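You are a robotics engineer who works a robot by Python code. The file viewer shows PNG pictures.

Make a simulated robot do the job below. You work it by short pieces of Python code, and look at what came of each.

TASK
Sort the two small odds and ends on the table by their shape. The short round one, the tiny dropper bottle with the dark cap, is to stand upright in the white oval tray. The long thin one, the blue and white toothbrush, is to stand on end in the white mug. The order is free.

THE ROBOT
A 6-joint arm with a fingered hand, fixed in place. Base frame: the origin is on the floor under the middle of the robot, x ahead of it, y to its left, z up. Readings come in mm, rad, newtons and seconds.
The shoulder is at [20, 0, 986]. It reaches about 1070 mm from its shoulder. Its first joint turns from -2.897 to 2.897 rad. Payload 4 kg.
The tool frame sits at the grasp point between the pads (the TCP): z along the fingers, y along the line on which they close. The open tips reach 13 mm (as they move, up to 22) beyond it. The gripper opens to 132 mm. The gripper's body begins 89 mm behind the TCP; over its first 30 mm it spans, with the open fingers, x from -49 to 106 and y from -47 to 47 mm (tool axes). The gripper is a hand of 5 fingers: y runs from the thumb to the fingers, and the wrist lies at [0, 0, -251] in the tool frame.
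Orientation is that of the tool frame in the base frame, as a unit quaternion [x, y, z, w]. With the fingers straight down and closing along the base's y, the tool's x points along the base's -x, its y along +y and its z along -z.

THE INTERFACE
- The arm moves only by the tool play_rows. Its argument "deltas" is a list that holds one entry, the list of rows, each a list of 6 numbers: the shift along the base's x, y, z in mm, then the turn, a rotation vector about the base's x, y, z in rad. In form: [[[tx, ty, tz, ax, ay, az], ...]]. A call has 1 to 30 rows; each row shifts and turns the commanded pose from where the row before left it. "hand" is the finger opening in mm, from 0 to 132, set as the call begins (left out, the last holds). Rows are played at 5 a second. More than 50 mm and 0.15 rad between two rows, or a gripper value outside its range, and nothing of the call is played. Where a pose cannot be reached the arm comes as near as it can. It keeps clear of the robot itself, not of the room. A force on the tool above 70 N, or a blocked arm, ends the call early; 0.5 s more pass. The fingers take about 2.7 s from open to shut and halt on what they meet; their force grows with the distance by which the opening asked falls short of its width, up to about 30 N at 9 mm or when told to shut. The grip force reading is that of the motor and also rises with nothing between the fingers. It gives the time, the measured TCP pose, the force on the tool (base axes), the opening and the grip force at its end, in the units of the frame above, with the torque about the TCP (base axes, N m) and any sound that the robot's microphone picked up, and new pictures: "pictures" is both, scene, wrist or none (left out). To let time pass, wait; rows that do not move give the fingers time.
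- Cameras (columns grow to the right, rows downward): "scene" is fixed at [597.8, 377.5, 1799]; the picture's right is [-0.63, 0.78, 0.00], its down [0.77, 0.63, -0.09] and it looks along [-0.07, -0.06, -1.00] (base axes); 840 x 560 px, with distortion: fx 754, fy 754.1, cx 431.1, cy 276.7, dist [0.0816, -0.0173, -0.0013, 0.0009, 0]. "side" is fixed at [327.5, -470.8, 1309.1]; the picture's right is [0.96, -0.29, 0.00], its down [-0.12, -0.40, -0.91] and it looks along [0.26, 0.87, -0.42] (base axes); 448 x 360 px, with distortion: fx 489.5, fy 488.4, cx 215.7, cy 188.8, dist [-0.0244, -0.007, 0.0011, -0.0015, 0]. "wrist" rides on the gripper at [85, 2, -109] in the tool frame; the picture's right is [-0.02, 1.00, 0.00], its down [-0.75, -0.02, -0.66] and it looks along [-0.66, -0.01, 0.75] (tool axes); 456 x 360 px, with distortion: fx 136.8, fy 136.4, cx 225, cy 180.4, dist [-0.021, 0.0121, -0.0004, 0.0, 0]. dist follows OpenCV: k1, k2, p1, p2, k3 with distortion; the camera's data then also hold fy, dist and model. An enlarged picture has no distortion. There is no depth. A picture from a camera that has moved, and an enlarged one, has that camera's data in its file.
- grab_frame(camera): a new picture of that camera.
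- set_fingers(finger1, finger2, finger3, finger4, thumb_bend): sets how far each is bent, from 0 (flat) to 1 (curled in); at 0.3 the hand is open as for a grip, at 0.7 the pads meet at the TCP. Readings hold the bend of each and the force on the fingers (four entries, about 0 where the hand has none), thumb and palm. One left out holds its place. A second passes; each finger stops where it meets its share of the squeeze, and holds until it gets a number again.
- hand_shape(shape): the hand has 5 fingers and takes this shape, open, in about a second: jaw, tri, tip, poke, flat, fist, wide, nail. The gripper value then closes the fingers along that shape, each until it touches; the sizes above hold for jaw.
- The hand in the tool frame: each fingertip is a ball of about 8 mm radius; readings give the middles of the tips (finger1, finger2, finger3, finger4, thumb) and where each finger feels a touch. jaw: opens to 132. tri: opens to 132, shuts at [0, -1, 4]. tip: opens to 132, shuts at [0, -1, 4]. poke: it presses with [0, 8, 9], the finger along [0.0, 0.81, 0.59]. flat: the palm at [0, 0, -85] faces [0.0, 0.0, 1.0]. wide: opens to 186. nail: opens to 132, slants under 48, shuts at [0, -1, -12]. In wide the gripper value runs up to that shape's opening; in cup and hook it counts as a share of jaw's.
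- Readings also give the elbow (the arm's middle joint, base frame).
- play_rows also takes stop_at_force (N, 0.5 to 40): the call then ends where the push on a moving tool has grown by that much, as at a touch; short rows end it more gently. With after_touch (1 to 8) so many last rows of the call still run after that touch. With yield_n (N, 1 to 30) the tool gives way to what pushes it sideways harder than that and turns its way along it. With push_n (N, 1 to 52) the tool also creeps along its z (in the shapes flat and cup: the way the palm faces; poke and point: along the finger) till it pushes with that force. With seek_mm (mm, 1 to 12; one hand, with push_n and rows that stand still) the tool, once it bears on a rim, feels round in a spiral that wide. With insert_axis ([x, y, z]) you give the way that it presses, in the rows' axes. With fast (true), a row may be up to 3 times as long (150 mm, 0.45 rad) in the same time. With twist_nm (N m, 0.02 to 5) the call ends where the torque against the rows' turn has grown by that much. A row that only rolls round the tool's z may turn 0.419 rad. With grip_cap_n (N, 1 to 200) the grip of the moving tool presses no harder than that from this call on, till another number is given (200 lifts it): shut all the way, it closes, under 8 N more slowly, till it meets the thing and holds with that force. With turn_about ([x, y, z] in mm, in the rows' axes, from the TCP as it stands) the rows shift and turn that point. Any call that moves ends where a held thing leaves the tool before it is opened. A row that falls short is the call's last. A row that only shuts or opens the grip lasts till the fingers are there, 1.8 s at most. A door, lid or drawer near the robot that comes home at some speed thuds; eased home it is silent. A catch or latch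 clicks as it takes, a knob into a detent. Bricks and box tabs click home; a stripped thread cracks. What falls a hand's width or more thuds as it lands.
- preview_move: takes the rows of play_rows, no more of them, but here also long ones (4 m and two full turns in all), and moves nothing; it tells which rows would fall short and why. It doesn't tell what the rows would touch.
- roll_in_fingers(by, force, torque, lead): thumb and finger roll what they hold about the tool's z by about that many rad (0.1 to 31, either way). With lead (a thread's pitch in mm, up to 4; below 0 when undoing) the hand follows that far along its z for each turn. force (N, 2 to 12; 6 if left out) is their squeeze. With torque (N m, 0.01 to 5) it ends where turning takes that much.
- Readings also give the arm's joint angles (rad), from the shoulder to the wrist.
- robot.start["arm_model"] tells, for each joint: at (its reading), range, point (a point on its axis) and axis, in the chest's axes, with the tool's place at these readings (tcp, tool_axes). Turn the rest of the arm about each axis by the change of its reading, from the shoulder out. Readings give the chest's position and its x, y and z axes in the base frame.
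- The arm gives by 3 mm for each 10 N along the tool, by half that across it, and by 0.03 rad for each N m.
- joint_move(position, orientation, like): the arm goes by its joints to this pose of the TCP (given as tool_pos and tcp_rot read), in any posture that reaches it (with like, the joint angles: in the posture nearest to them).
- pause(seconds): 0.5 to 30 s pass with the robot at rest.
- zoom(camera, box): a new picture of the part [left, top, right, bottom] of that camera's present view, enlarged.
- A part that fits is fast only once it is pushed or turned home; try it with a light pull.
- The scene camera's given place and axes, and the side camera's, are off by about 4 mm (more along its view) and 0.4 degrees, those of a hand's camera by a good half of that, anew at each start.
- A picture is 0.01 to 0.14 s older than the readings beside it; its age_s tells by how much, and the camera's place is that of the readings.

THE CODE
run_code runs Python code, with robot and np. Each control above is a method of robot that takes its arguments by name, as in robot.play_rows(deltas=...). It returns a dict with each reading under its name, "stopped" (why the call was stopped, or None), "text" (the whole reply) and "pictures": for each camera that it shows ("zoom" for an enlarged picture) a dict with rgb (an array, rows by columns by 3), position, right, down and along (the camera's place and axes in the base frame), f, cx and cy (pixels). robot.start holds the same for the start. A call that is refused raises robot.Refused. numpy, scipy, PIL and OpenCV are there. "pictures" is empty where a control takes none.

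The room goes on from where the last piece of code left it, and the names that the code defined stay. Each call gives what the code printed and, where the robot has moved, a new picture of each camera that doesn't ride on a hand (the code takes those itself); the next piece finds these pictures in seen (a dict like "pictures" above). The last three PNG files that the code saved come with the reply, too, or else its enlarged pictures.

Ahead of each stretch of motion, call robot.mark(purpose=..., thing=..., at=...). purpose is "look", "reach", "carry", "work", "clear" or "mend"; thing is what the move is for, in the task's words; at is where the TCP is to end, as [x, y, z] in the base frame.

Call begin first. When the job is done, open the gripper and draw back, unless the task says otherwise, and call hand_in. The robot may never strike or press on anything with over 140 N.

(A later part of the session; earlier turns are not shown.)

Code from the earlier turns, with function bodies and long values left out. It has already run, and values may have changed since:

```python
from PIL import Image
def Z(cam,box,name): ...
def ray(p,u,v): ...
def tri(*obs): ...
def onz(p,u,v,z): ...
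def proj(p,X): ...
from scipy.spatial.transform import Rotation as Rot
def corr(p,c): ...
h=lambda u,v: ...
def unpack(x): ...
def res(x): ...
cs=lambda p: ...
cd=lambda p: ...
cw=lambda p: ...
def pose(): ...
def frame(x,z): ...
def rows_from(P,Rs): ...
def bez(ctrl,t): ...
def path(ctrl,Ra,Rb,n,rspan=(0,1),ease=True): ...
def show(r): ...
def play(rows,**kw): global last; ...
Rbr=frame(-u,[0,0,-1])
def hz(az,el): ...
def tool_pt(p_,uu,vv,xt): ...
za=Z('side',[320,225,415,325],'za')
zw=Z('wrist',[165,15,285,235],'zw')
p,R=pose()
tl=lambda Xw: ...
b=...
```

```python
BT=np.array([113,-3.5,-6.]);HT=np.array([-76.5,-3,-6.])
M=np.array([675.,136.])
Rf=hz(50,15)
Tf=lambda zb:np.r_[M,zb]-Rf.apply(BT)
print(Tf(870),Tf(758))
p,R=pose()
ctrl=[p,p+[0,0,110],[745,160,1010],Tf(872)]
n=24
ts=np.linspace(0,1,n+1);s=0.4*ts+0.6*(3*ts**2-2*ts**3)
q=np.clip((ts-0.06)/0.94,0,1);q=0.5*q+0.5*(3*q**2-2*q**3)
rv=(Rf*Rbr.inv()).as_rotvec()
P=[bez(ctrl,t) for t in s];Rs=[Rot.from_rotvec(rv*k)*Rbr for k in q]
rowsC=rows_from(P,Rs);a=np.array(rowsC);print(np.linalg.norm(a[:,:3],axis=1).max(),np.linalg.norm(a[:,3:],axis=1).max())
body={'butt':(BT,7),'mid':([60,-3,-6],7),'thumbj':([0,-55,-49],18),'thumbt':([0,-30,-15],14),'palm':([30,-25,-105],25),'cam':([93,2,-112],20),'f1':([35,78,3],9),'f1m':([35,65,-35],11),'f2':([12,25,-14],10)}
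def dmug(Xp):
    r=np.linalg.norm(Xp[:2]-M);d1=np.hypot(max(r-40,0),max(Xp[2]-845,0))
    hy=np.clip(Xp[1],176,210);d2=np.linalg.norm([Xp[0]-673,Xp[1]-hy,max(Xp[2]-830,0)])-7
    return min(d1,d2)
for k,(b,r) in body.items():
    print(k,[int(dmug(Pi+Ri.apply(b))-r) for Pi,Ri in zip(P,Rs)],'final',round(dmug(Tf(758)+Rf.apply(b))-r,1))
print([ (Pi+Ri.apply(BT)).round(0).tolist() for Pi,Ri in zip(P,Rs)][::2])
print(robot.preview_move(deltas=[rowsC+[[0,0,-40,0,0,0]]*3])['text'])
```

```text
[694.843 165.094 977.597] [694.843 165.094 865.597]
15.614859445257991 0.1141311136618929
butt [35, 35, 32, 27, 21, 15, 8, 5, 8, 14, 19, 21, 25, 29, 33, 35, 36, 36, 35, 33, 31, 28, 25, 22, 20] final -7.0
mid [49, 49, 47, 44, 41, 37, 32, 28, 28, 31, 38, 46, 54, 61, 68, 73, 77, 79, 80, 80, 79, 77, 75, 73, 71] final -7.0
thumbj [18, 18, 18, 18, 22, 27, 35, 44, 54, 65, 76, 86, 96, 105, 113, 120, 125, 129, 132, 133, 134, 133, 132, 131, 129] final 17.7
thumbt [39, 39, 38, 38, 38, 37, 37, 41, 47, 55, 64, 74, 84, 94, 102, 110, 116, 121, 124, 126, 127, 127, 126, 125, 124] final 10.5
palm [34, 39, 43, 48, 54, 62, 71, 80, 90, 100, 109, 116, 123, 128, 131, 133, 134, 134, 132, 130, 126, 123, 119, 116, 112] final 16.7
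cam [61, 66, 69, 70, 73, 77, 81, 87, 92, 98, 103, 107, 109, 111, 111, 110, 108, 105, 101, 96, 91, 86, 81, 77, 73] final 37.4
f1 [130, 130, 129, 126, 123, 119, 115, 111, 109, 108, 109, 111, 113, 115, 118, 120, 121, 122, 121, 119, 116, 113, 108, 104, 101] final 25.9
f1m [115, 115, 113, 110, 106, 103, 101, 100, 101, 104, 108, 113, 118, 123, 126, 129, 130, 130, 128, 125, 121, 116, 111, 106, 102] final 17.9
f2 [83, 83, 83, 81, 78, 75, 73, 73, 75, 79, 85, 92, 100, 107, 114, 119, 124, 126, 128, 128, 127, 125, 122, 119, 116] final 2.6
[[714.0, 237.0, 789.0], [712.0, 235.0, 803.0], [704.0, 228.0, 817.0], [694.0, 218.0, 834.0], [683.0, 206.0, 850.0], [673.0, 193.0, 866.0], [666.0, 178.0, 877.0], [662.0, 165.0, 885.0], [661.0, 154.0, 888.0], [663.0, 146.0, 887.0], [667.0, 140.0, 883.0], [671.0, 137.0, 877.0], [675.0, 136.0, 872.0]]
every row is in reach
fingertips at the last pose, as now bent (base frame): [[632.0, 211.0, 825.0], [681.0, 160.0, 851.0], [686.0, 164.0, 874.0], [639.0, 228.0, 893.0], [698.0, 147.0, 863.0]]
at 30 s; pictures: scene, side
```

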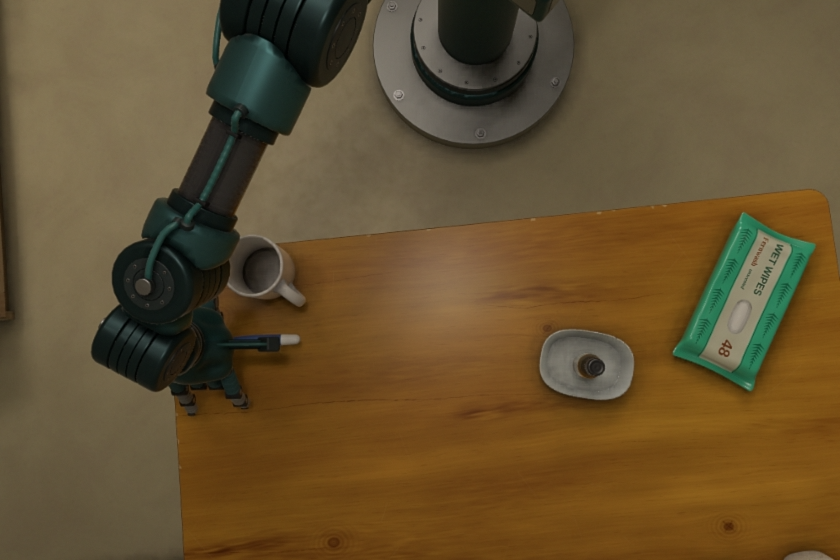

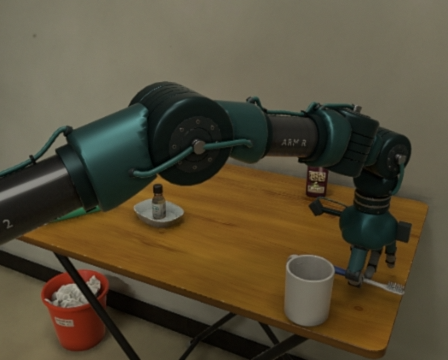

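```python
ctrl=[p,p+[-5,0,190],[750,160,1020],Tf(875)]
n=25
ts=np.linspace(0,1,n+1);s=0.55*ts+0.45*(3*ts**2-2*ts**3)
q=np.clip((ts-0.12)/0.88,0,1);q=0.4*q+0.6*(3*q**2-2*q**3)
P=[bez(ctrl,t) for t in s];Rs=[Rot.from_rotvec(rv*k)*Rbr for k in q]
rowsC=rows_from(P,Rs);a=np.array(rowsC);print(np.linalg.norm(a[:,:3],axis=1).round(0),np.linalg.norm(a[:,3:],axis=1).max())
for k,(b,r) in body.items():
    print(k,min(int(dmug(Pi+Ri.apply(b))-r) for Pi,Ri in zip(P,Rs)))
print([ (Pi+Ri.apply(BT)).round(0).tolist() for Pi,Ri in zip(P,Rs)][::2])
print([int(np.linalg.norm(Pi+Ri.apply([0,0,-251])-[20,0,986])) for Pi,Ri in zip(P,Rs)])
print(robot.preview_move(deltas=[rowsC+[[0,0,-40,0,0,0]]*3])['text'])
```

```text
[13. 15. 16. 17. 17. 17. 17. 16. 15. 14. 13. 12. 10.  9.  8.  7.  7.  6.
  6.  6.  6.  6.  6.  5.  5.] 0.12156109527925091
butt 23
mid 45
thumbj 18
thumbt 37
palm 34
cam 61
f1 104
f1m 105
f2 81
[[714.0, 237.0, 789.0], [713.0, 237.0, 818.0], [708.0, 235.0, 848.0], [698.0, 227.0, 875.0], [686.0, 217.0, 897.0], [674.0, 204.0, 911.0], [665.0, 189.0, 918.0], [661.0, 174.0, 918.0], [660.0, 160.0, 913.0], [663.0, 150.0, 905.0], [667.0, 142.0, 895.0], [672.0, 138.0, 886.0], [675.0, 136.0, 878.0]]
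[787, 787, 788, 789, 782, 773, 762, 748, 733, 716, 697, 677, 657, 637, 617, 598, 581, 566, 554, 544, 536, 531, 527, 525, 524, 523]
every row is in reach
fingertips at the last pose, as now bent (base frame): [[632.0, 211.0, 828.0], [681.0, 160.0, 854.0], [686.0, 164.0, 877.0], [639.0, 228.0, 896.0], [698.0, 147.0, 866.0]]
at 30 s; pictures: scene, side
```

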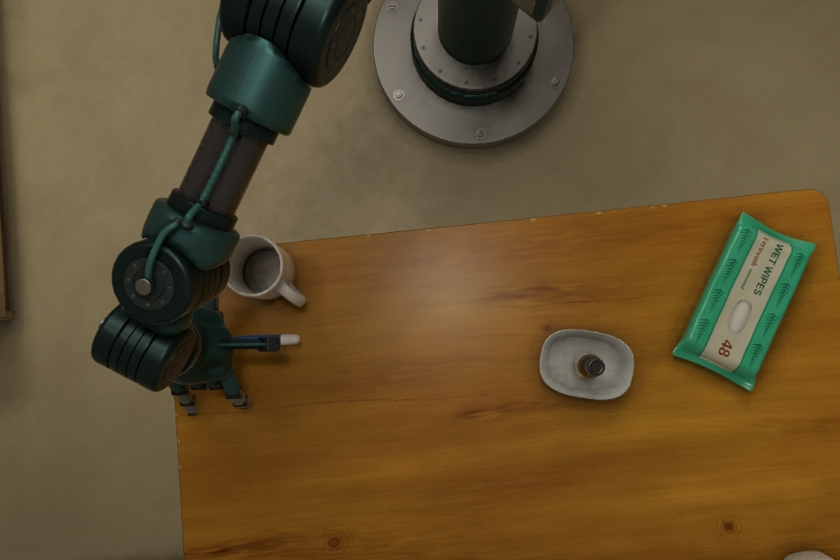

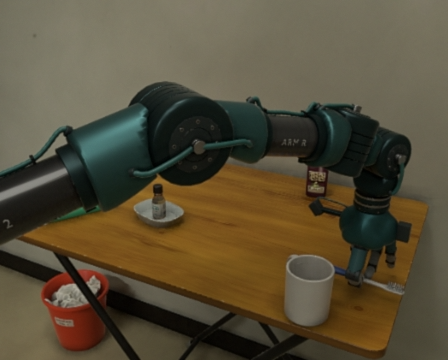

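```python
robot.mark(purpose='carry',thing='toothbrush',at=[695,165,866])
play(rowsC)
zs=Z('scene',[150,190,330,340],'zs')
za=Z('side',[255,130,385,330],'za')
w1=robot.grab_frame(camera='wrist')['pictures']['wrist']
Image.fromarray(w1['rgb']).resize((912,720),Image.LANCZOS).save('w1.png')
```

```text
clock: 35.0
tool_pos: [694.6, 164.9, 982.8]
tcp_rot: [-0.334, 0.72, 0.256, 0.552]
contact_force: [-0.3, 0.2, -0.5]
wrist_torque: [0.02, 0.0, -0.01]
width: 1.6
gripper_force: 6.2
shape: nail
bend: [0.27, 0.74, 0.75, 0.15, 0.9]
finger forces: [0.0, 3.3, 2.6, 0.0, 6.9, 0.1]
fingertips: [[35.0, 77.1, 3.8], [11.4, 8.1, -10.3], [-11.8, 6.9, -11.6], [-35.2, 89.1, -0.9], [-0.2, -15.2, -13.2]]
touch: [-, [12.6, 1.8, -8.2], [-8.9, 0.6, -4.8], -, [3.8, -7.6, -4.7]]
joint angles: [0.182, 0.712, 0.0, 1.929, -1.072, -0.302, -2.492]
elbow: [341.9, -57.8, 1301.8]
joints allow a turn about the tool's z of: [5.411, -0.524]
chest position: [-0.9, 0.4, 984.2]
chest axes: [[1.0, 0.0, 0.0], [0.0, 1.0, 0.0], [0.0, 0.0, 1.0]]
zs {'position': array([ 597.8,  377.5, 1799. ]), 'right': array([-0.628,  0.778,  0.   ]), 'down': array([ 0.775,  0.626, -0.09 ]), 'along': array([-0.07 , -0.057, -0.996]), 'f': 2842.5, 'cx': 1134.7, 'cy': 325.7, 'age_s': 0.091, 'rgb': (564, 840, 3)}
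za {'position': array([ 327.5, -470.8, 1309.1]), 'right': array([ 0.957, -0.29 ,  0.   ]), 'down': array([-0.123, -0.404, -0.906]), 'along': array([ 0.263,  0.867, -0.422]), 'f': 870.6, 'cx': 37.3, 'cy': 105.3, 'age_s': 0.084, 'rgb': (358, 448, 3)}
at 35 s; pictures: scene, side, zs.png, za.png, w1.png
```

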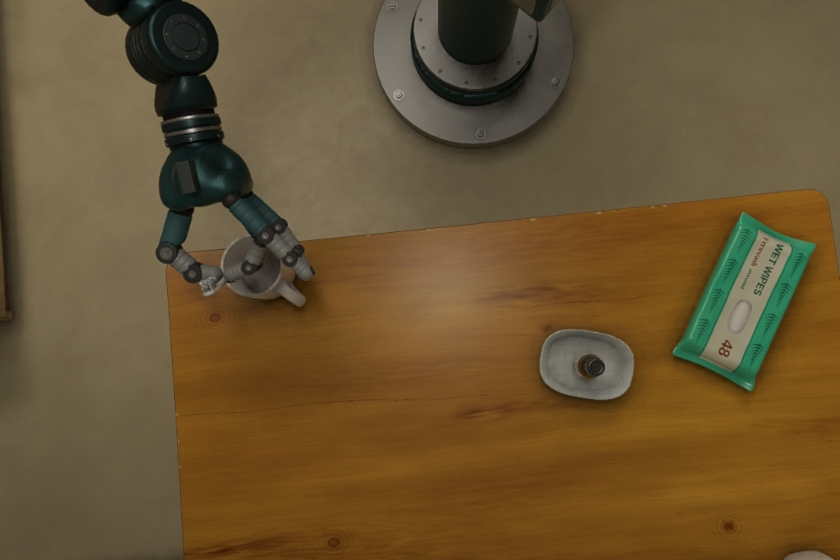

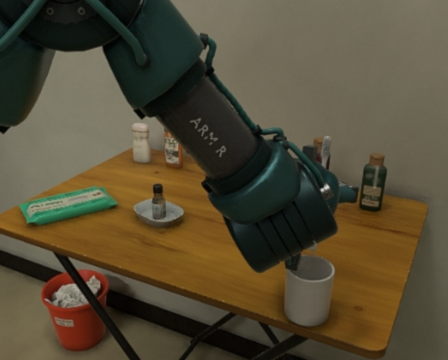

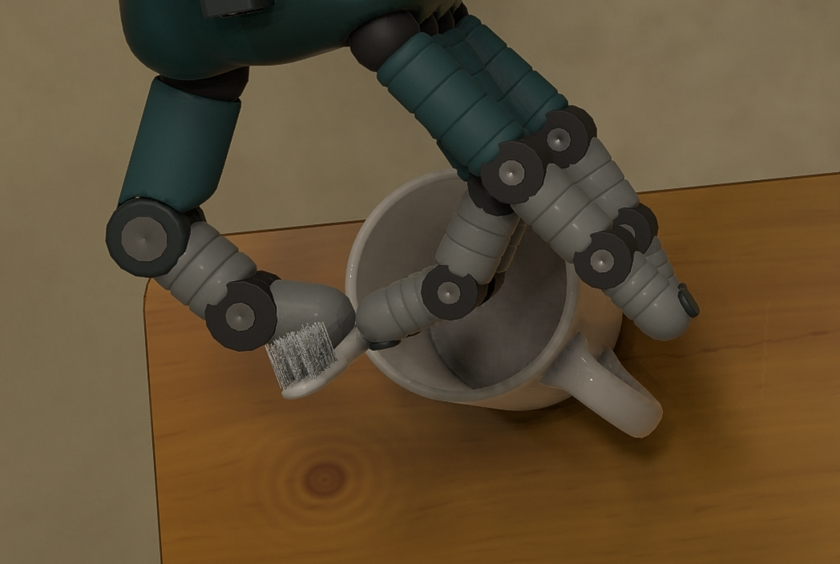

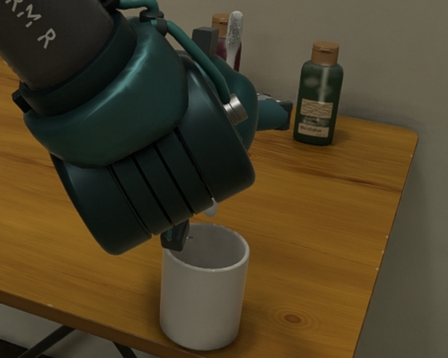

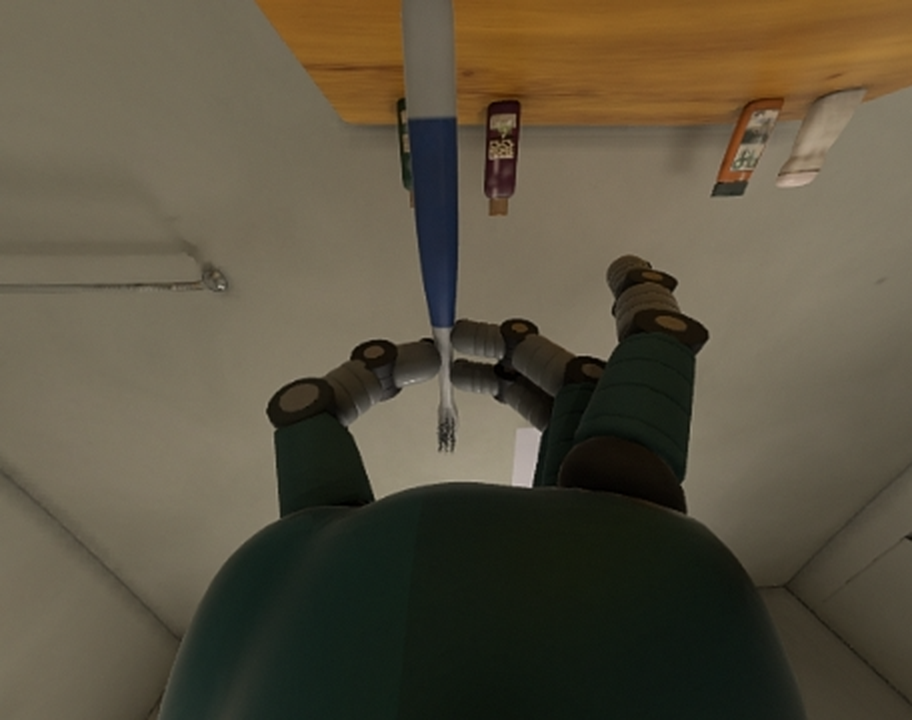

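```python
p,R=pose()
tl=lambda Xw:R.inv().apply(np.array(Xw)-p).round(1)
print('pred butt',p+R.apply(BT),proj(cd(za),p+R.apply(BT)),'head',proj(cd(za),p+R.apply(HT)),proj(cs(zs),p+R.apply(HT)))
t=tri((cd(za),236,12),(cs(zs),290,394));print('head tip',t,tl(t[0]))
print('mug rim',onz(cs(zs),463,288,845),tri((cs(zs),463,288),(cd(za),205,246)))
zw=Z('wrist',[185,20,255,90],'zw')
ze=Z('side',[295,235,335,275],'ze')
zf=Z('scene',[190,255,250,305],'zf')
```

```text
pred butt [674.586 135.808 875.234] [208.243 219.509] head [237.213  13.65 ] [298.183 385.607]
head tip (array([ 707.2,  174.7, 1059.6]), [1.7, 1.7]) [-78.2  -3.3  -4.9]
mug rim [675.4 136.9 845. ] (array([675.1, 137.1, 845.3]), [0.4, 0.4])
zw {'position': array([610.3,  68.4, 927.5]), 'right': array([-0.76 ,  0.65 ,  0.021]), 'down': array([-0.273, -0.347,  0.897]), 'along': array([0.59 , 0.676, 0.441]), 'f': 699.4, 'cx': 253.8, 'cy': 826.0, 'age_s': 0.05, 'rgb': (360, 456, 3)}
ze {'position': array([ 327.5, -470.8, 1309.1]), 'right': array([ 0.957, -0.29 ,  0.   ]), 'down': array([-0.123, -0.404, -0.906]), 'along': array([ 0.263,  0.867, -0.422]), 'f': 4354.6, 'cx': -661.4, 'cy': -412.0, 'age_s': 0.084, 'rgb': (358, 448, 3)}
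zf {'position': array([ 597.8,  377.5, 1799. ]), 'right': array([-0.628,  0.778,  0.   ]), 'down': array([ 0.775,  0.626, -0.09 ]), 'along': array([-0.07 , -0.057, -0.996]), 'f': 8546.0, 'cx': 2798.3, 'cy': 244.4, 'age_s': 0.091, 'rgb': (564, 840, 3)}
at 35 s; pictures: zw.png, ze.png, zf.png
```

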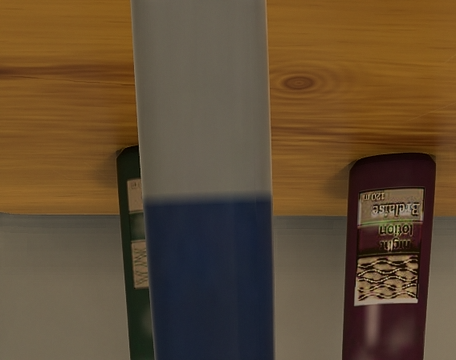

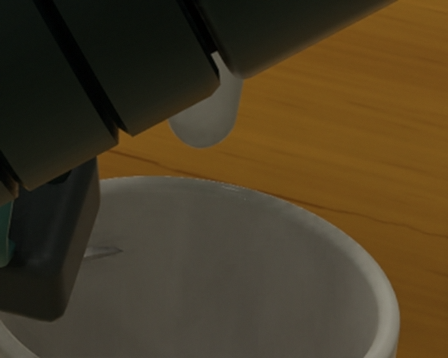

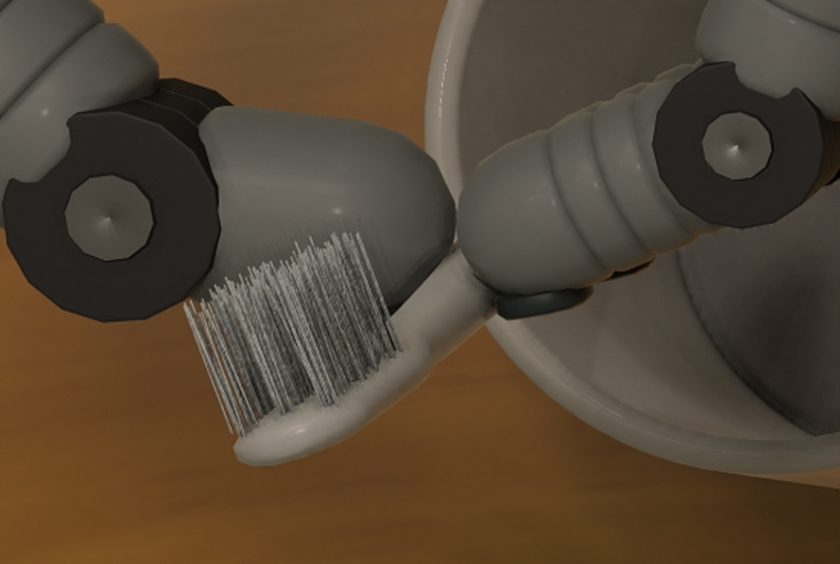

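```python
o,d=ray(zw,207,197);bbw=o+d*(14.26*zw['f']/130)/(d@zw['along']);print('bb tool',tl(bbw))
o,d=ray(cd(ze),204,116)
for s_ in range(785,830,5):
    b=o+d*s_;print(b.round(1),tl(b))
```

```text
bb tool [88.1 -3.  -6.2]
[662.3 112.2 900.8] [ 95.1  -9.4 -37.7]
[664.5 115.9 898.2] [ 96.5  -8.6 -33. ]
[666.6 119.6 895.6] [ 97.9  -7.9 -28.2]
[668.7 123.3 893. ] [ 99.3  -7.1 -23.5]
[670.9 127.  890.4] [100.7  -6.4 -18.7]
[673.  130.7 887.8] [102.1  -5.6 -14. ]
[675.2 134.4 885.2] [103.5  -4.8  -9.3]
[677.3 138.1 882.6] [104.9  -4.1  -4.5]
[679.4 141.8 880.1] [106.3  -3.3   0.2]
at 35 s; pictures: none, as the robot has not moved
```

```python
p,R=pose()
rows=path([p,p+[-2,-1,-50],p+[-2,-1,-101]],Rf,Rf,8)
play(rows)
zs=Z('scene',[180,200,340,330],'zs')
w1=robot.grab_frame(camera='wrist')['pictures']['wrist']
Image.fromarray(w1['rgb']).resize((912,720),Image.LANCZOS).save('w1.png')
```

```text
max step 16.5 0.0
clock: 37.1
tool_pos: [694.7, 163.4, 882.5]
tcp_rot: [-0.334, 0.72, 0.257, 0.552]
contact_force: [-0.4, 0.0, 1.0]
wrist_torque: [-0.02, 0.02, -0.02]
width: 2.0
gripper_force: 6.4
shape: nail
bend: [0.27, 0.75, 0.75, 0.15, 0.9]
finger forces: [0.0, 3.1, 2.5, 0.1, 6.8, 0.0]
fingertips: [[35.0, 77.1, 3.8], [11.7, 7.3, -10.3], [-11.8, 6.9, -11.6], [-35.2, 89.1, -0.9], [-0.2, -15.2, -13.2]]
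touch: [-, [11.6, 1.7, -8.3], [-10.5, 1.7, -4.6], -, [3.3, -7.6, -4.9]]
joint angles: [0.188, 0.916, 0.0, 1.936, -1.143, -0.389, -2.697]
elbow: [397.6, -72.1, 1229.0]
joints allow a turn about the tool's z of: [5.585, -0.175]
chest position: [-0.9, 0.4, 984.2]
chest axes: [[1.0, 0.0, 0.0], [0.0, 1.0, 0.0], [0.0, 0.0, 1.0]]
zs {'position': array([ 597.8,  377.5, 1799. ]), 'right': array([-0.628,  0.778,  0.   ]), 'down': array([ 0.775,  0.626, -0.09 ]), 'along': array([-0.07 , -0.057, -0.996]), 'f': 3277.5, 'cx': 1159.0, 'cy': 332.6, 'age_s': 0.067, 'rgb': (564, 840, 3)}
at 37 s; pictures: scene, side, zs.png, w1.png
```

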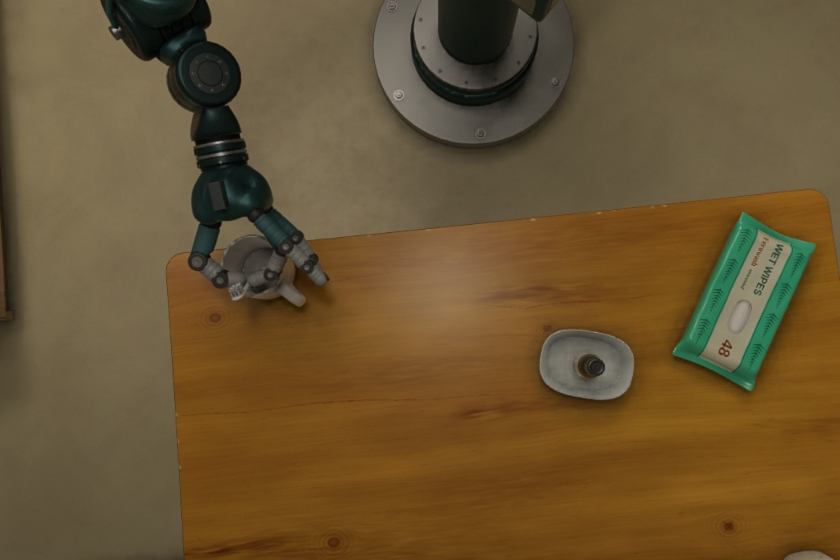

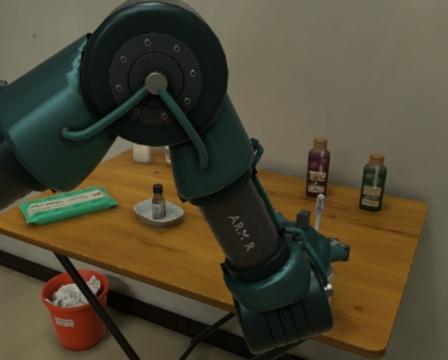

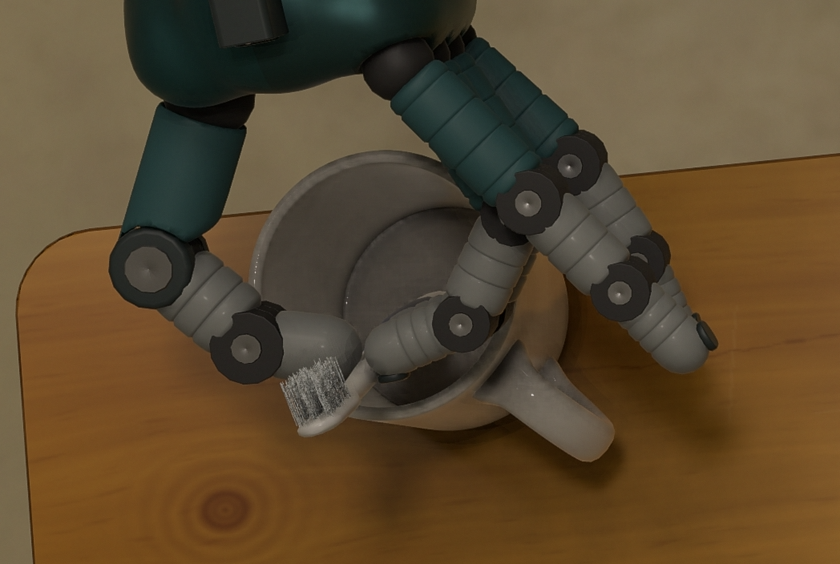

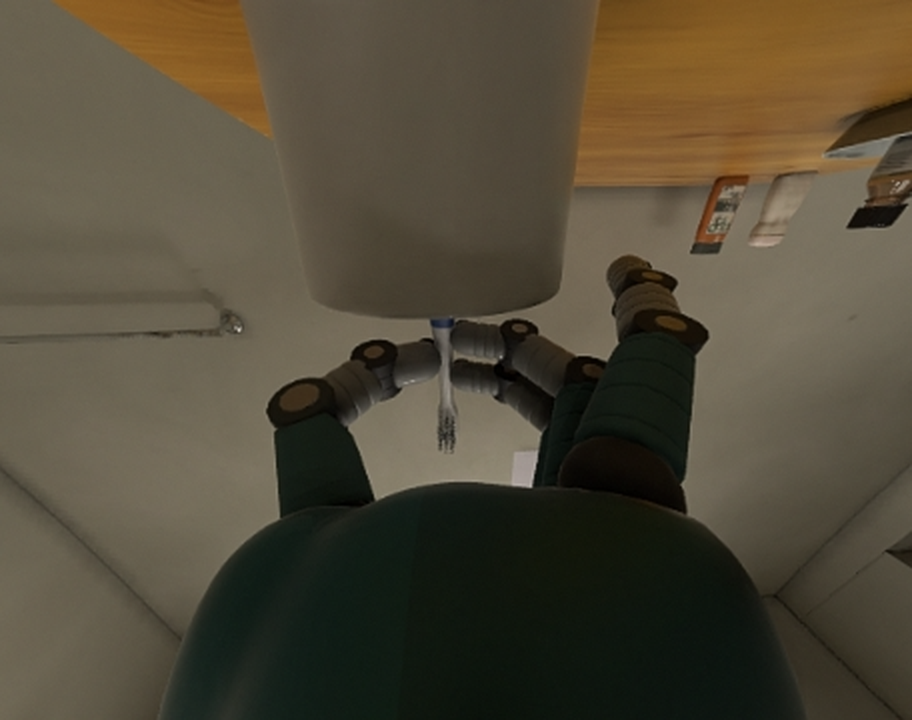

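```python
play([[0,0,-3,0,0,0]]*3+[[0,0,-1.5,0,0,0]]*10,stop_at_force=2)
zs=Z('scene',[180,200,340,330],'zs')
w1=robot.grab_frame(camera='wrist')['pictures']['wrist']
Image.fromarray(w1['rgb']).resize((912,720),Image.LANCZOS).save('w1.png')
p,R=pose();print('butt',p+R.apply([111,-4,-6]))
```

```text
clock: 40.0
tool_pos: [694.2, 164.4, 863.9]
tcp_rot: [-0.334, 0.72, 0.257, 0.552]
contact_force: [0.3, 0.1, 0.8]
wrist_torque: [-0.02, -0.02, -0.01]
width: 2.2
gripper_force: 6.2
shape: nail
bend: [0.27, 0.75, 0.75, 0.15, 0.9]
finger forces: [0.0, 2.7, 2.8, 0.0, 6.2, 0.0]
fingertips: [[35.0, 77.1, 3.8], [11.7, 7.3, -10.3], [-11.8, 6.9, -11.6], [-35.2, 89.1, -0.9], [-0.2, -15.2, -13.2]]
touch: [-, [12.1, 2.0, -8.3], [-10.3, 1.1, -4.7], -, [1.9, -8.2, -6.0]]
joint angles: [0.188, 0.955, 0.0, 1.929, -1.155, -0.403, -2.728]
elbow: [406.9, -76.1, 1213.7]
joints allow a turn about the tool's z of: [5.585, -0.175]
chest position: [-0.9, 0.4, 984.2]
chest axes: [[1.0, 0.0, 0.0], [0.0, 1.0, 0.0], [0.0, 0.0, 1.0]]
stopped in row 12: the force on the tool changed by as much as was asked; the commanded pose now lies on the row's line, as far along as the tool got
zs {'position': array([ 597.8,  377.5, 1799. ]), 'right': array([-0.628,  0.778,  0.   ]), 'down': array([ 0.775,  0.626, -0.09 ]), 'along': array([-0.07 , -0.057, -0.996]), 'f': 3277.5, 'cx': 1159.0, 'cy': 332.6, 'age_s': 0.119, 'rgb': (564, 840, 3)}
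butt [674.864 135.513 758.237]
at 40 s; pictures: scene, side, zs.png, w1.png
```

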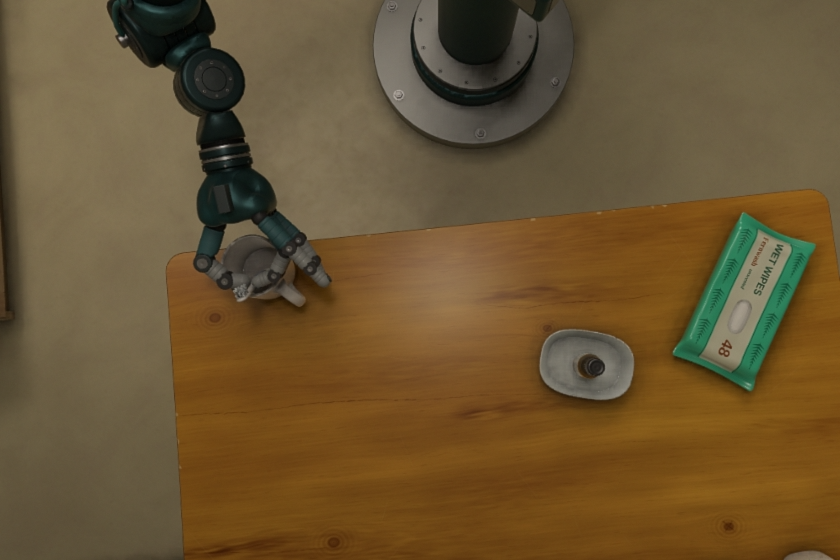

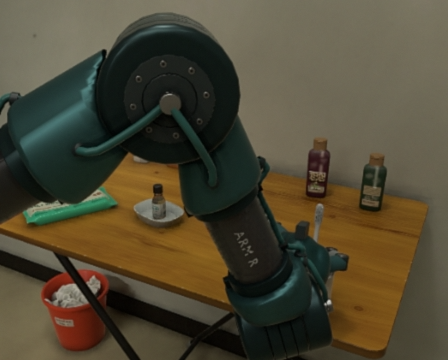

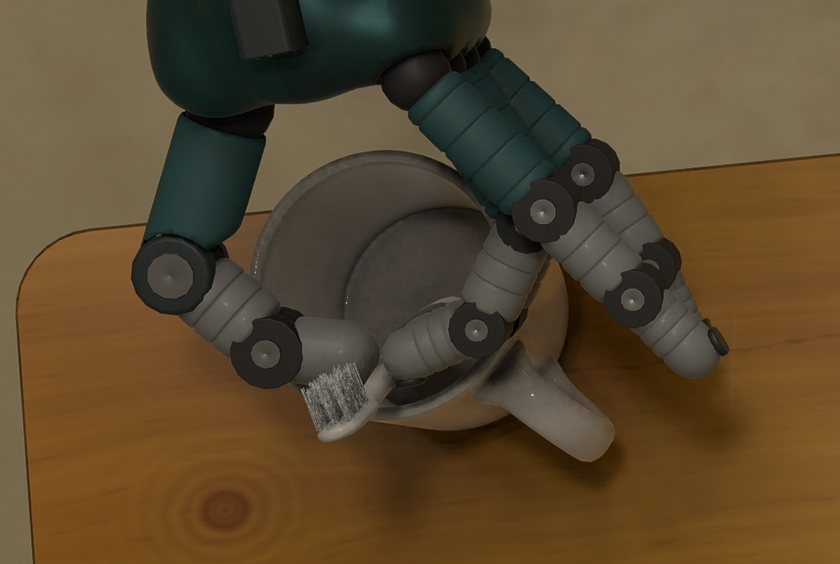

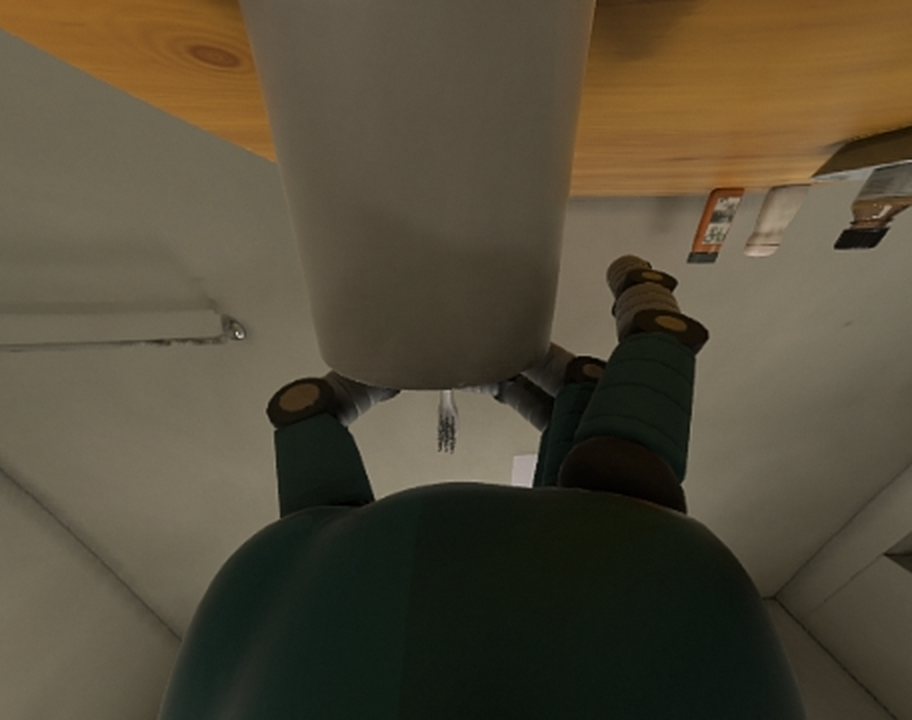

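```python
robot.mark(purpose='clear',thing='toothbrush',at=[620,75,950])
play([[0]*6],hand=30)
zs=Z('scene',[180,200,340,330],'zs')
w1=robot.grab_frame(camera='wrist')['pictures']['wrist']
Image.fromarray(w1['rgb']).resize((912,720),Image.LANCZOS).save('w1.png')
```

```text
clock: 41.9
tool_pos: [694.2, 164.4, 863.8]
tcp_rot: [-0.334, 0.72, 0.257, 0.552]
contact_force: [-1.1, 0.0, 0.1]
mean force: [0.09, 0.17, 0.29]
wrist_torque: [0.0, -0.01, 0.0]
width: 29.7
gripper_force: 0.0
shape: nail
bend: [0.03, 0.66, 0.66, 0.04, 0.5]
finger forces: [0.0, 0.1, 0.1, 0.0, 0.0, 0.1]
fingertips: [[35.4, 100.0, -10.0], [11.7, 22.5, -11.2], [-12.1, 23.1, -10.3], [-35.1, 98.4, -9.1], [0.1, -25.2, -13.3]]
joint angles: [0.188, 0.955, 0.0, 1.929, -1.155, -0.403, -2.728]
elbow: [406.9, -76.1, 1213.7]
joints allow a turn about the tool's z of: [5.585, -0.175]
chest position: [-0.9, 0.4, 984.2]
chest axes: [[1.0, 0.0, 0.0], [0.0, 1.0, 0.0], [0.0, 0.0, 1.0]]
zs {'position': array([ 597.8,  377.5, 1799. ]), 'right': array([-0.628,  0.778,  0.   ]), 'down': array([ 0.775,  0.626, -0.09 ]), 'along': array([-0.07 , -0.057, -0.996]), 'f': 3277.5, 'cx': 1159.0, 'cy': 332.6, 'age_s': 0.077, 'rgb': (564, 840, 3)}
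at 42 s; pictures: scene, side, zs.png, w1.png
```

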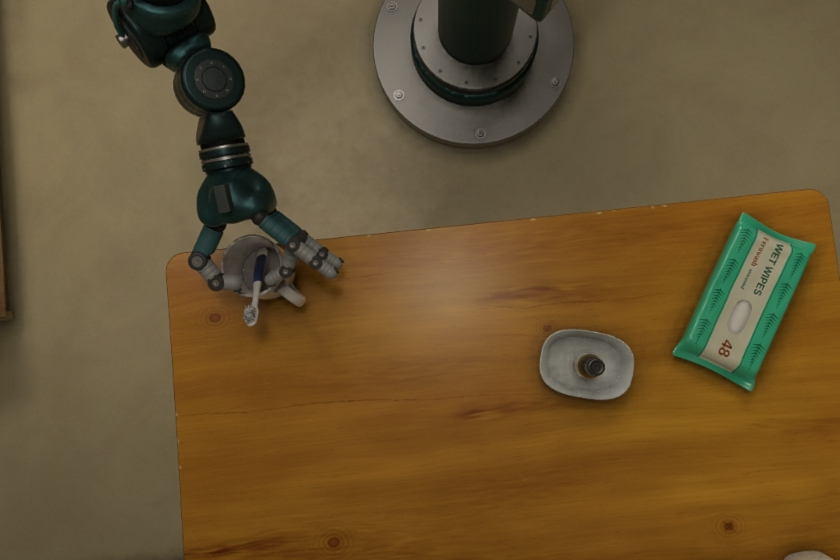

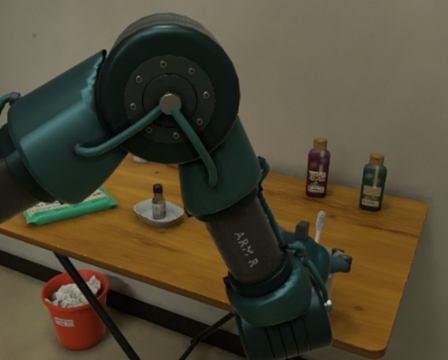

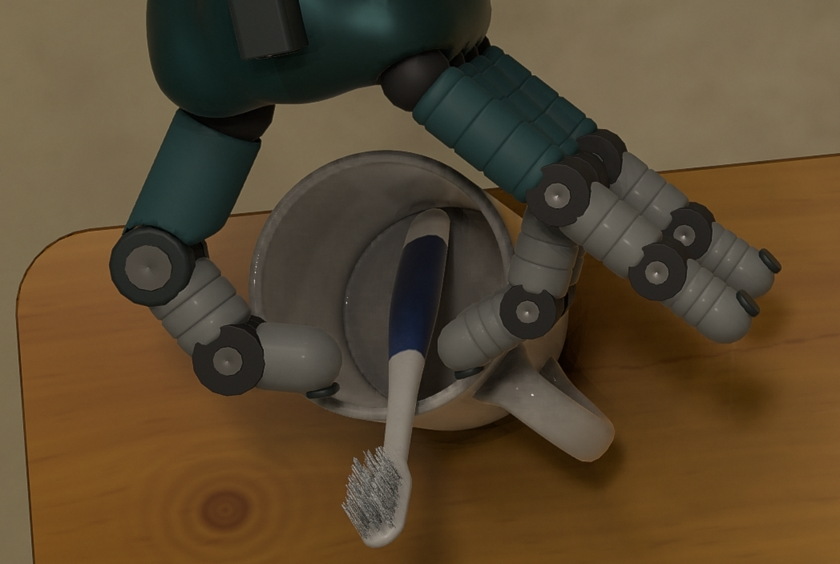

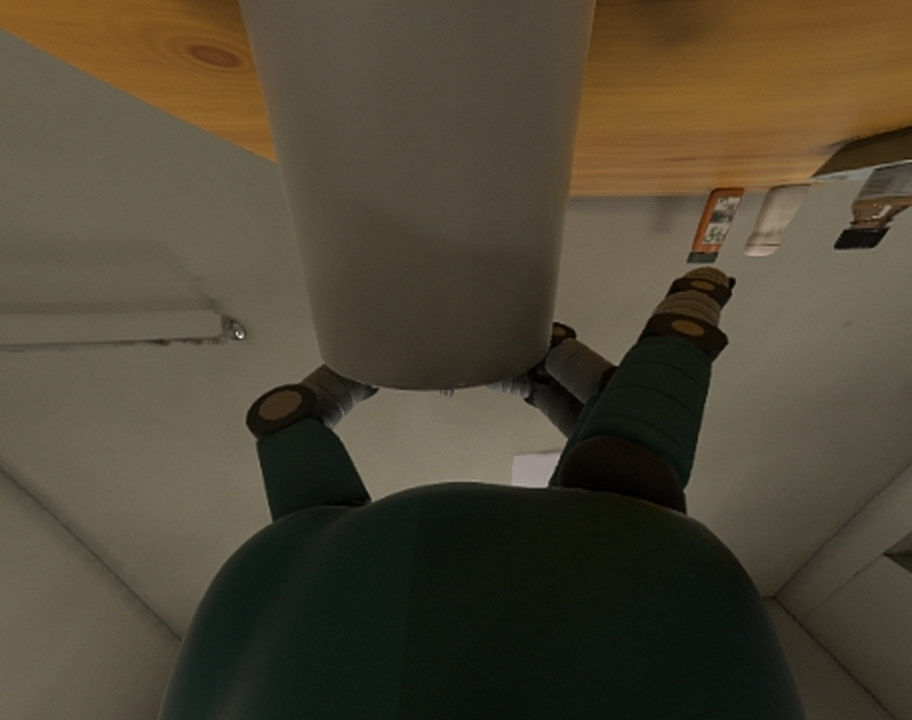

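```python
p,R=pose()
bk=-np.array([np.cos(np.radians(50)),np.sin(np.radians(50)),0])
a1=p+bk*22+[0,0,32]
play(path([p,p+[0,0,16]+bk*4,a1],Rf,Rf,3,ease=False))
E=np.array([610,75,1000.])
robot.mark(purpose='clear',thing='toothbrush',at=E.tolist())
play(path([a1,a1+bk*40+[0,0,45],E],Rf,hz(40,25),10),hand=132)
zs=Z('scene',[190,210,330,340],'zs')
zt=Z('scene',[525,315,650,415],'zt')
za=Z('side',[265,190,365,335],'za')
```

```text
max step 14.9 0.0
clock: 43.0
tool_pos: [679.7, 147.3, 897.5]
tcp_rot: [-0.334, 0.72, 0.257, 0.552]
contact_force: [0.6, 1.1, 0.1]
wrist_torque: [-0.01, 0.03, -0.02]
width: 29.7
gripper_force: 0.1
shape: nail
bend: [0.02, 0.66, 0.66, 0.01, 0.5]
finger forces: [0.0, 0.1, 0.0, 0.0, 0.1, 0.1]
fingertips: [[35.4, 100.0, -10.0], [11.7, 22.5, -11.2], [-12.1, 23.1, -10.3], [-35.3, 103.9, -11.5], [0.1, -25.2, -13.3]]
joint angles: [0.23, 0.878, 0.0, 1.988, -1.166, -0.36, -2.726]
elbow: [386.3, -86.9, 1242.4]
joints allow a turn about the tool's z of: [5.585, -0.175]
chest position: [-0.8, 0.4, 984.2]
chest axes: [[1.0, 0.0, 0.0], [0.0, 1.0, 0.0], [0.0, 0.0, 1.0]]
max step 19.5 0.032
clock: 45.4
tool_pos: [609.6, 73.8, 1001.4]
tcp_rot: [-0.288, 0.793, 0.183, 0.505]
contact_force: [-0.1, 0.6, 1.0]
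wrist_torque: [0.0, 0.02, 0.01]
width: 131.6
gripper_force: 0.1
shape: nail
bend: [0.02, 0.29, 0.3, 0.01, 0.3]
finger forces: [0.1, 0.1, 0.1, 0.1, 0.0, 0.0]
fingertips: [[35.4, 100.0, -10.0], [11.8, 73.8, 4.7], [-11.6, 73.8, 4.9], [-35.3, 103.9, -11.5], [-0.9, -76.0, 3.0]]
joint angles: [0.33, 0.45, 0.0, 2.224, -0.92, -0.227, -2.471]
elbow: [244.6, -74.3, 1376.6]
joints allow a turn about the tool's z of: [5.411, -0.524]
chest position: [-0.9, 0.4, 984.2]
chest axes: [[1.0, 0.0, 0.0], [0.0, 1.0, 0.0], [0.0, 0.0, 1.0]]
zs {'position': array([ 597.8,  377.5, 1799. ]), 'right': array([-0.628,  0.778,  0.   ]), 'down': array([ 0.775,  0.626, -0.09 ]), 'along': array([-0.07 , -0.057, -0.996]), 'f': 3279.5, 'cx': 1159.8, 'cy': 289.1, 'age_s': 0.068, 'rgb': (564, 840, 3)}
zt {'position': array([ 597.8,  377.5, 1799. ]), 'right': array([-0.628,  0.778,  0.   ]), 'down': array([ 0.775,  0.626, -0.09 ]), 'along': array([-0.07 , -0.057, -0.996]), 'f': 4266.0, 'cx': -459.3, 'cy': -215.7, 'age_s': 0.068, 'rgb': (564, 840, 3)}
za {'position': array([ 327.5, -470.8, 1309.1]), 'right': array([ 0.957, -0.29 ,  0.   ]), 'down': array([-0.123, -0.404, -0.906]), 'along': array([ 0.263,  0.867, -0.422]), 'f': 1201.4, 'cx': -20.9, 'cy': -2.8, 'age_s': 0.128, 'rgb': (358, 448, 3)}
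at 45 s; pictures: scene, side, zs.png, zt.png, za.png
```

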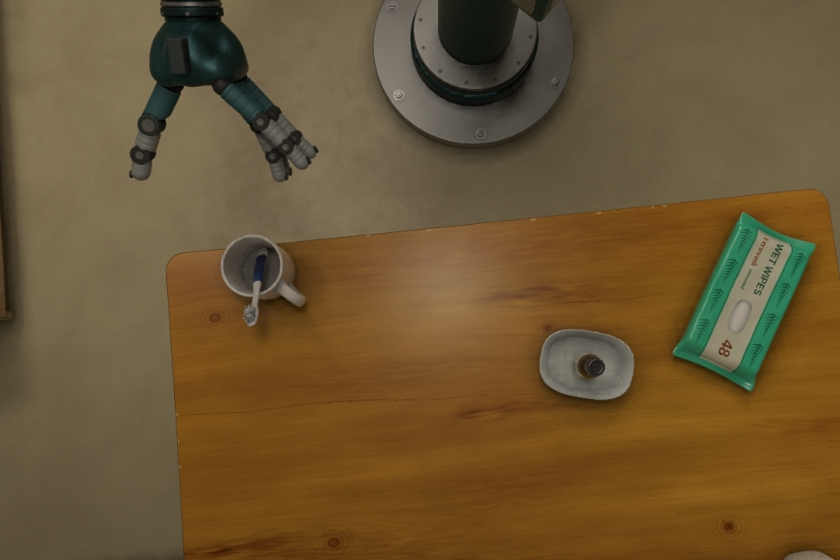

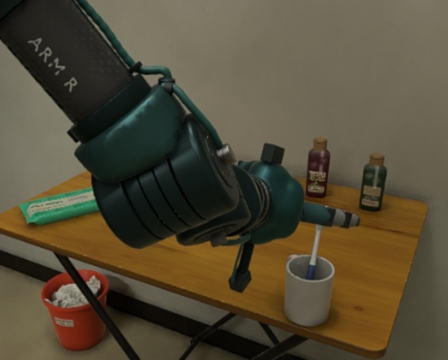

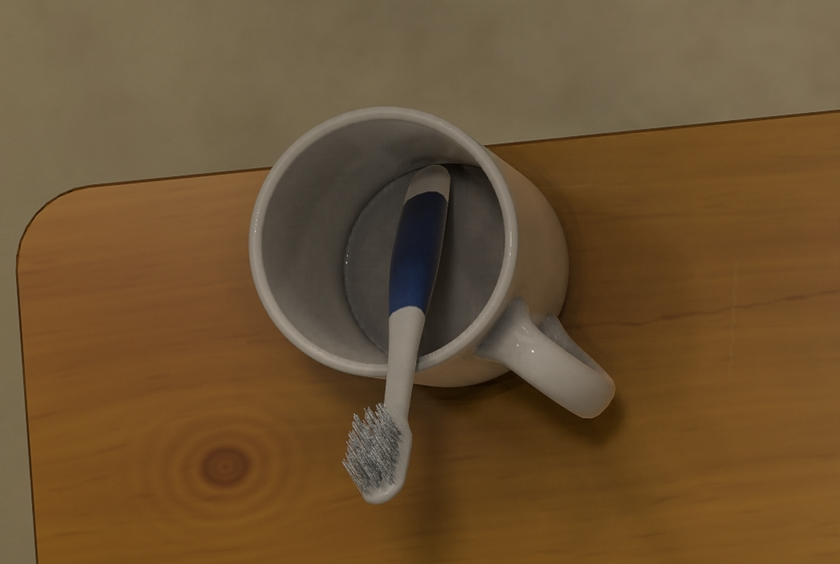

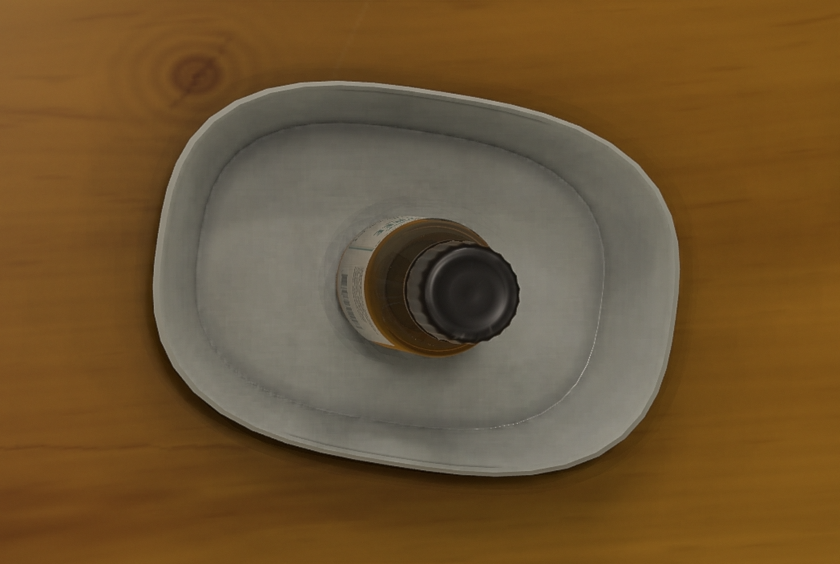

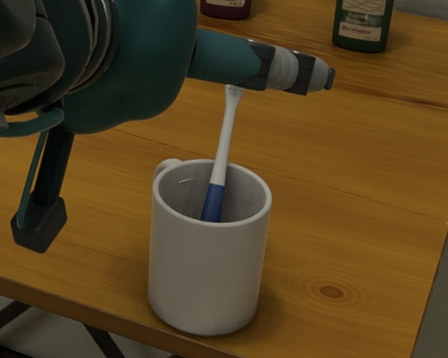

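```python
b=onz(cs(zs),432,180,765);f=tri((cs(zs),408,311),(cd(za),217,185))
v=f[0]-b;print(b,f,np.degrees(np.arctan2(np.hypot(*v[:2]),v[2])))
print('cap',onz(cs(zt),471,291,836),'mug',onz(cs(zs),383,242,845))
```

```text
[656.1 114.8 765. ] (array([687.2, 152.7, 838. ]), [0.8, 0.8]) 33.88527007480274
cap [498.3 556.1 836. ] mug [675.  135.8 845. ]
at 45 s; pictures: none, as the robot has not moved
```

Request:
hand_in()

```text
Handed in.
```

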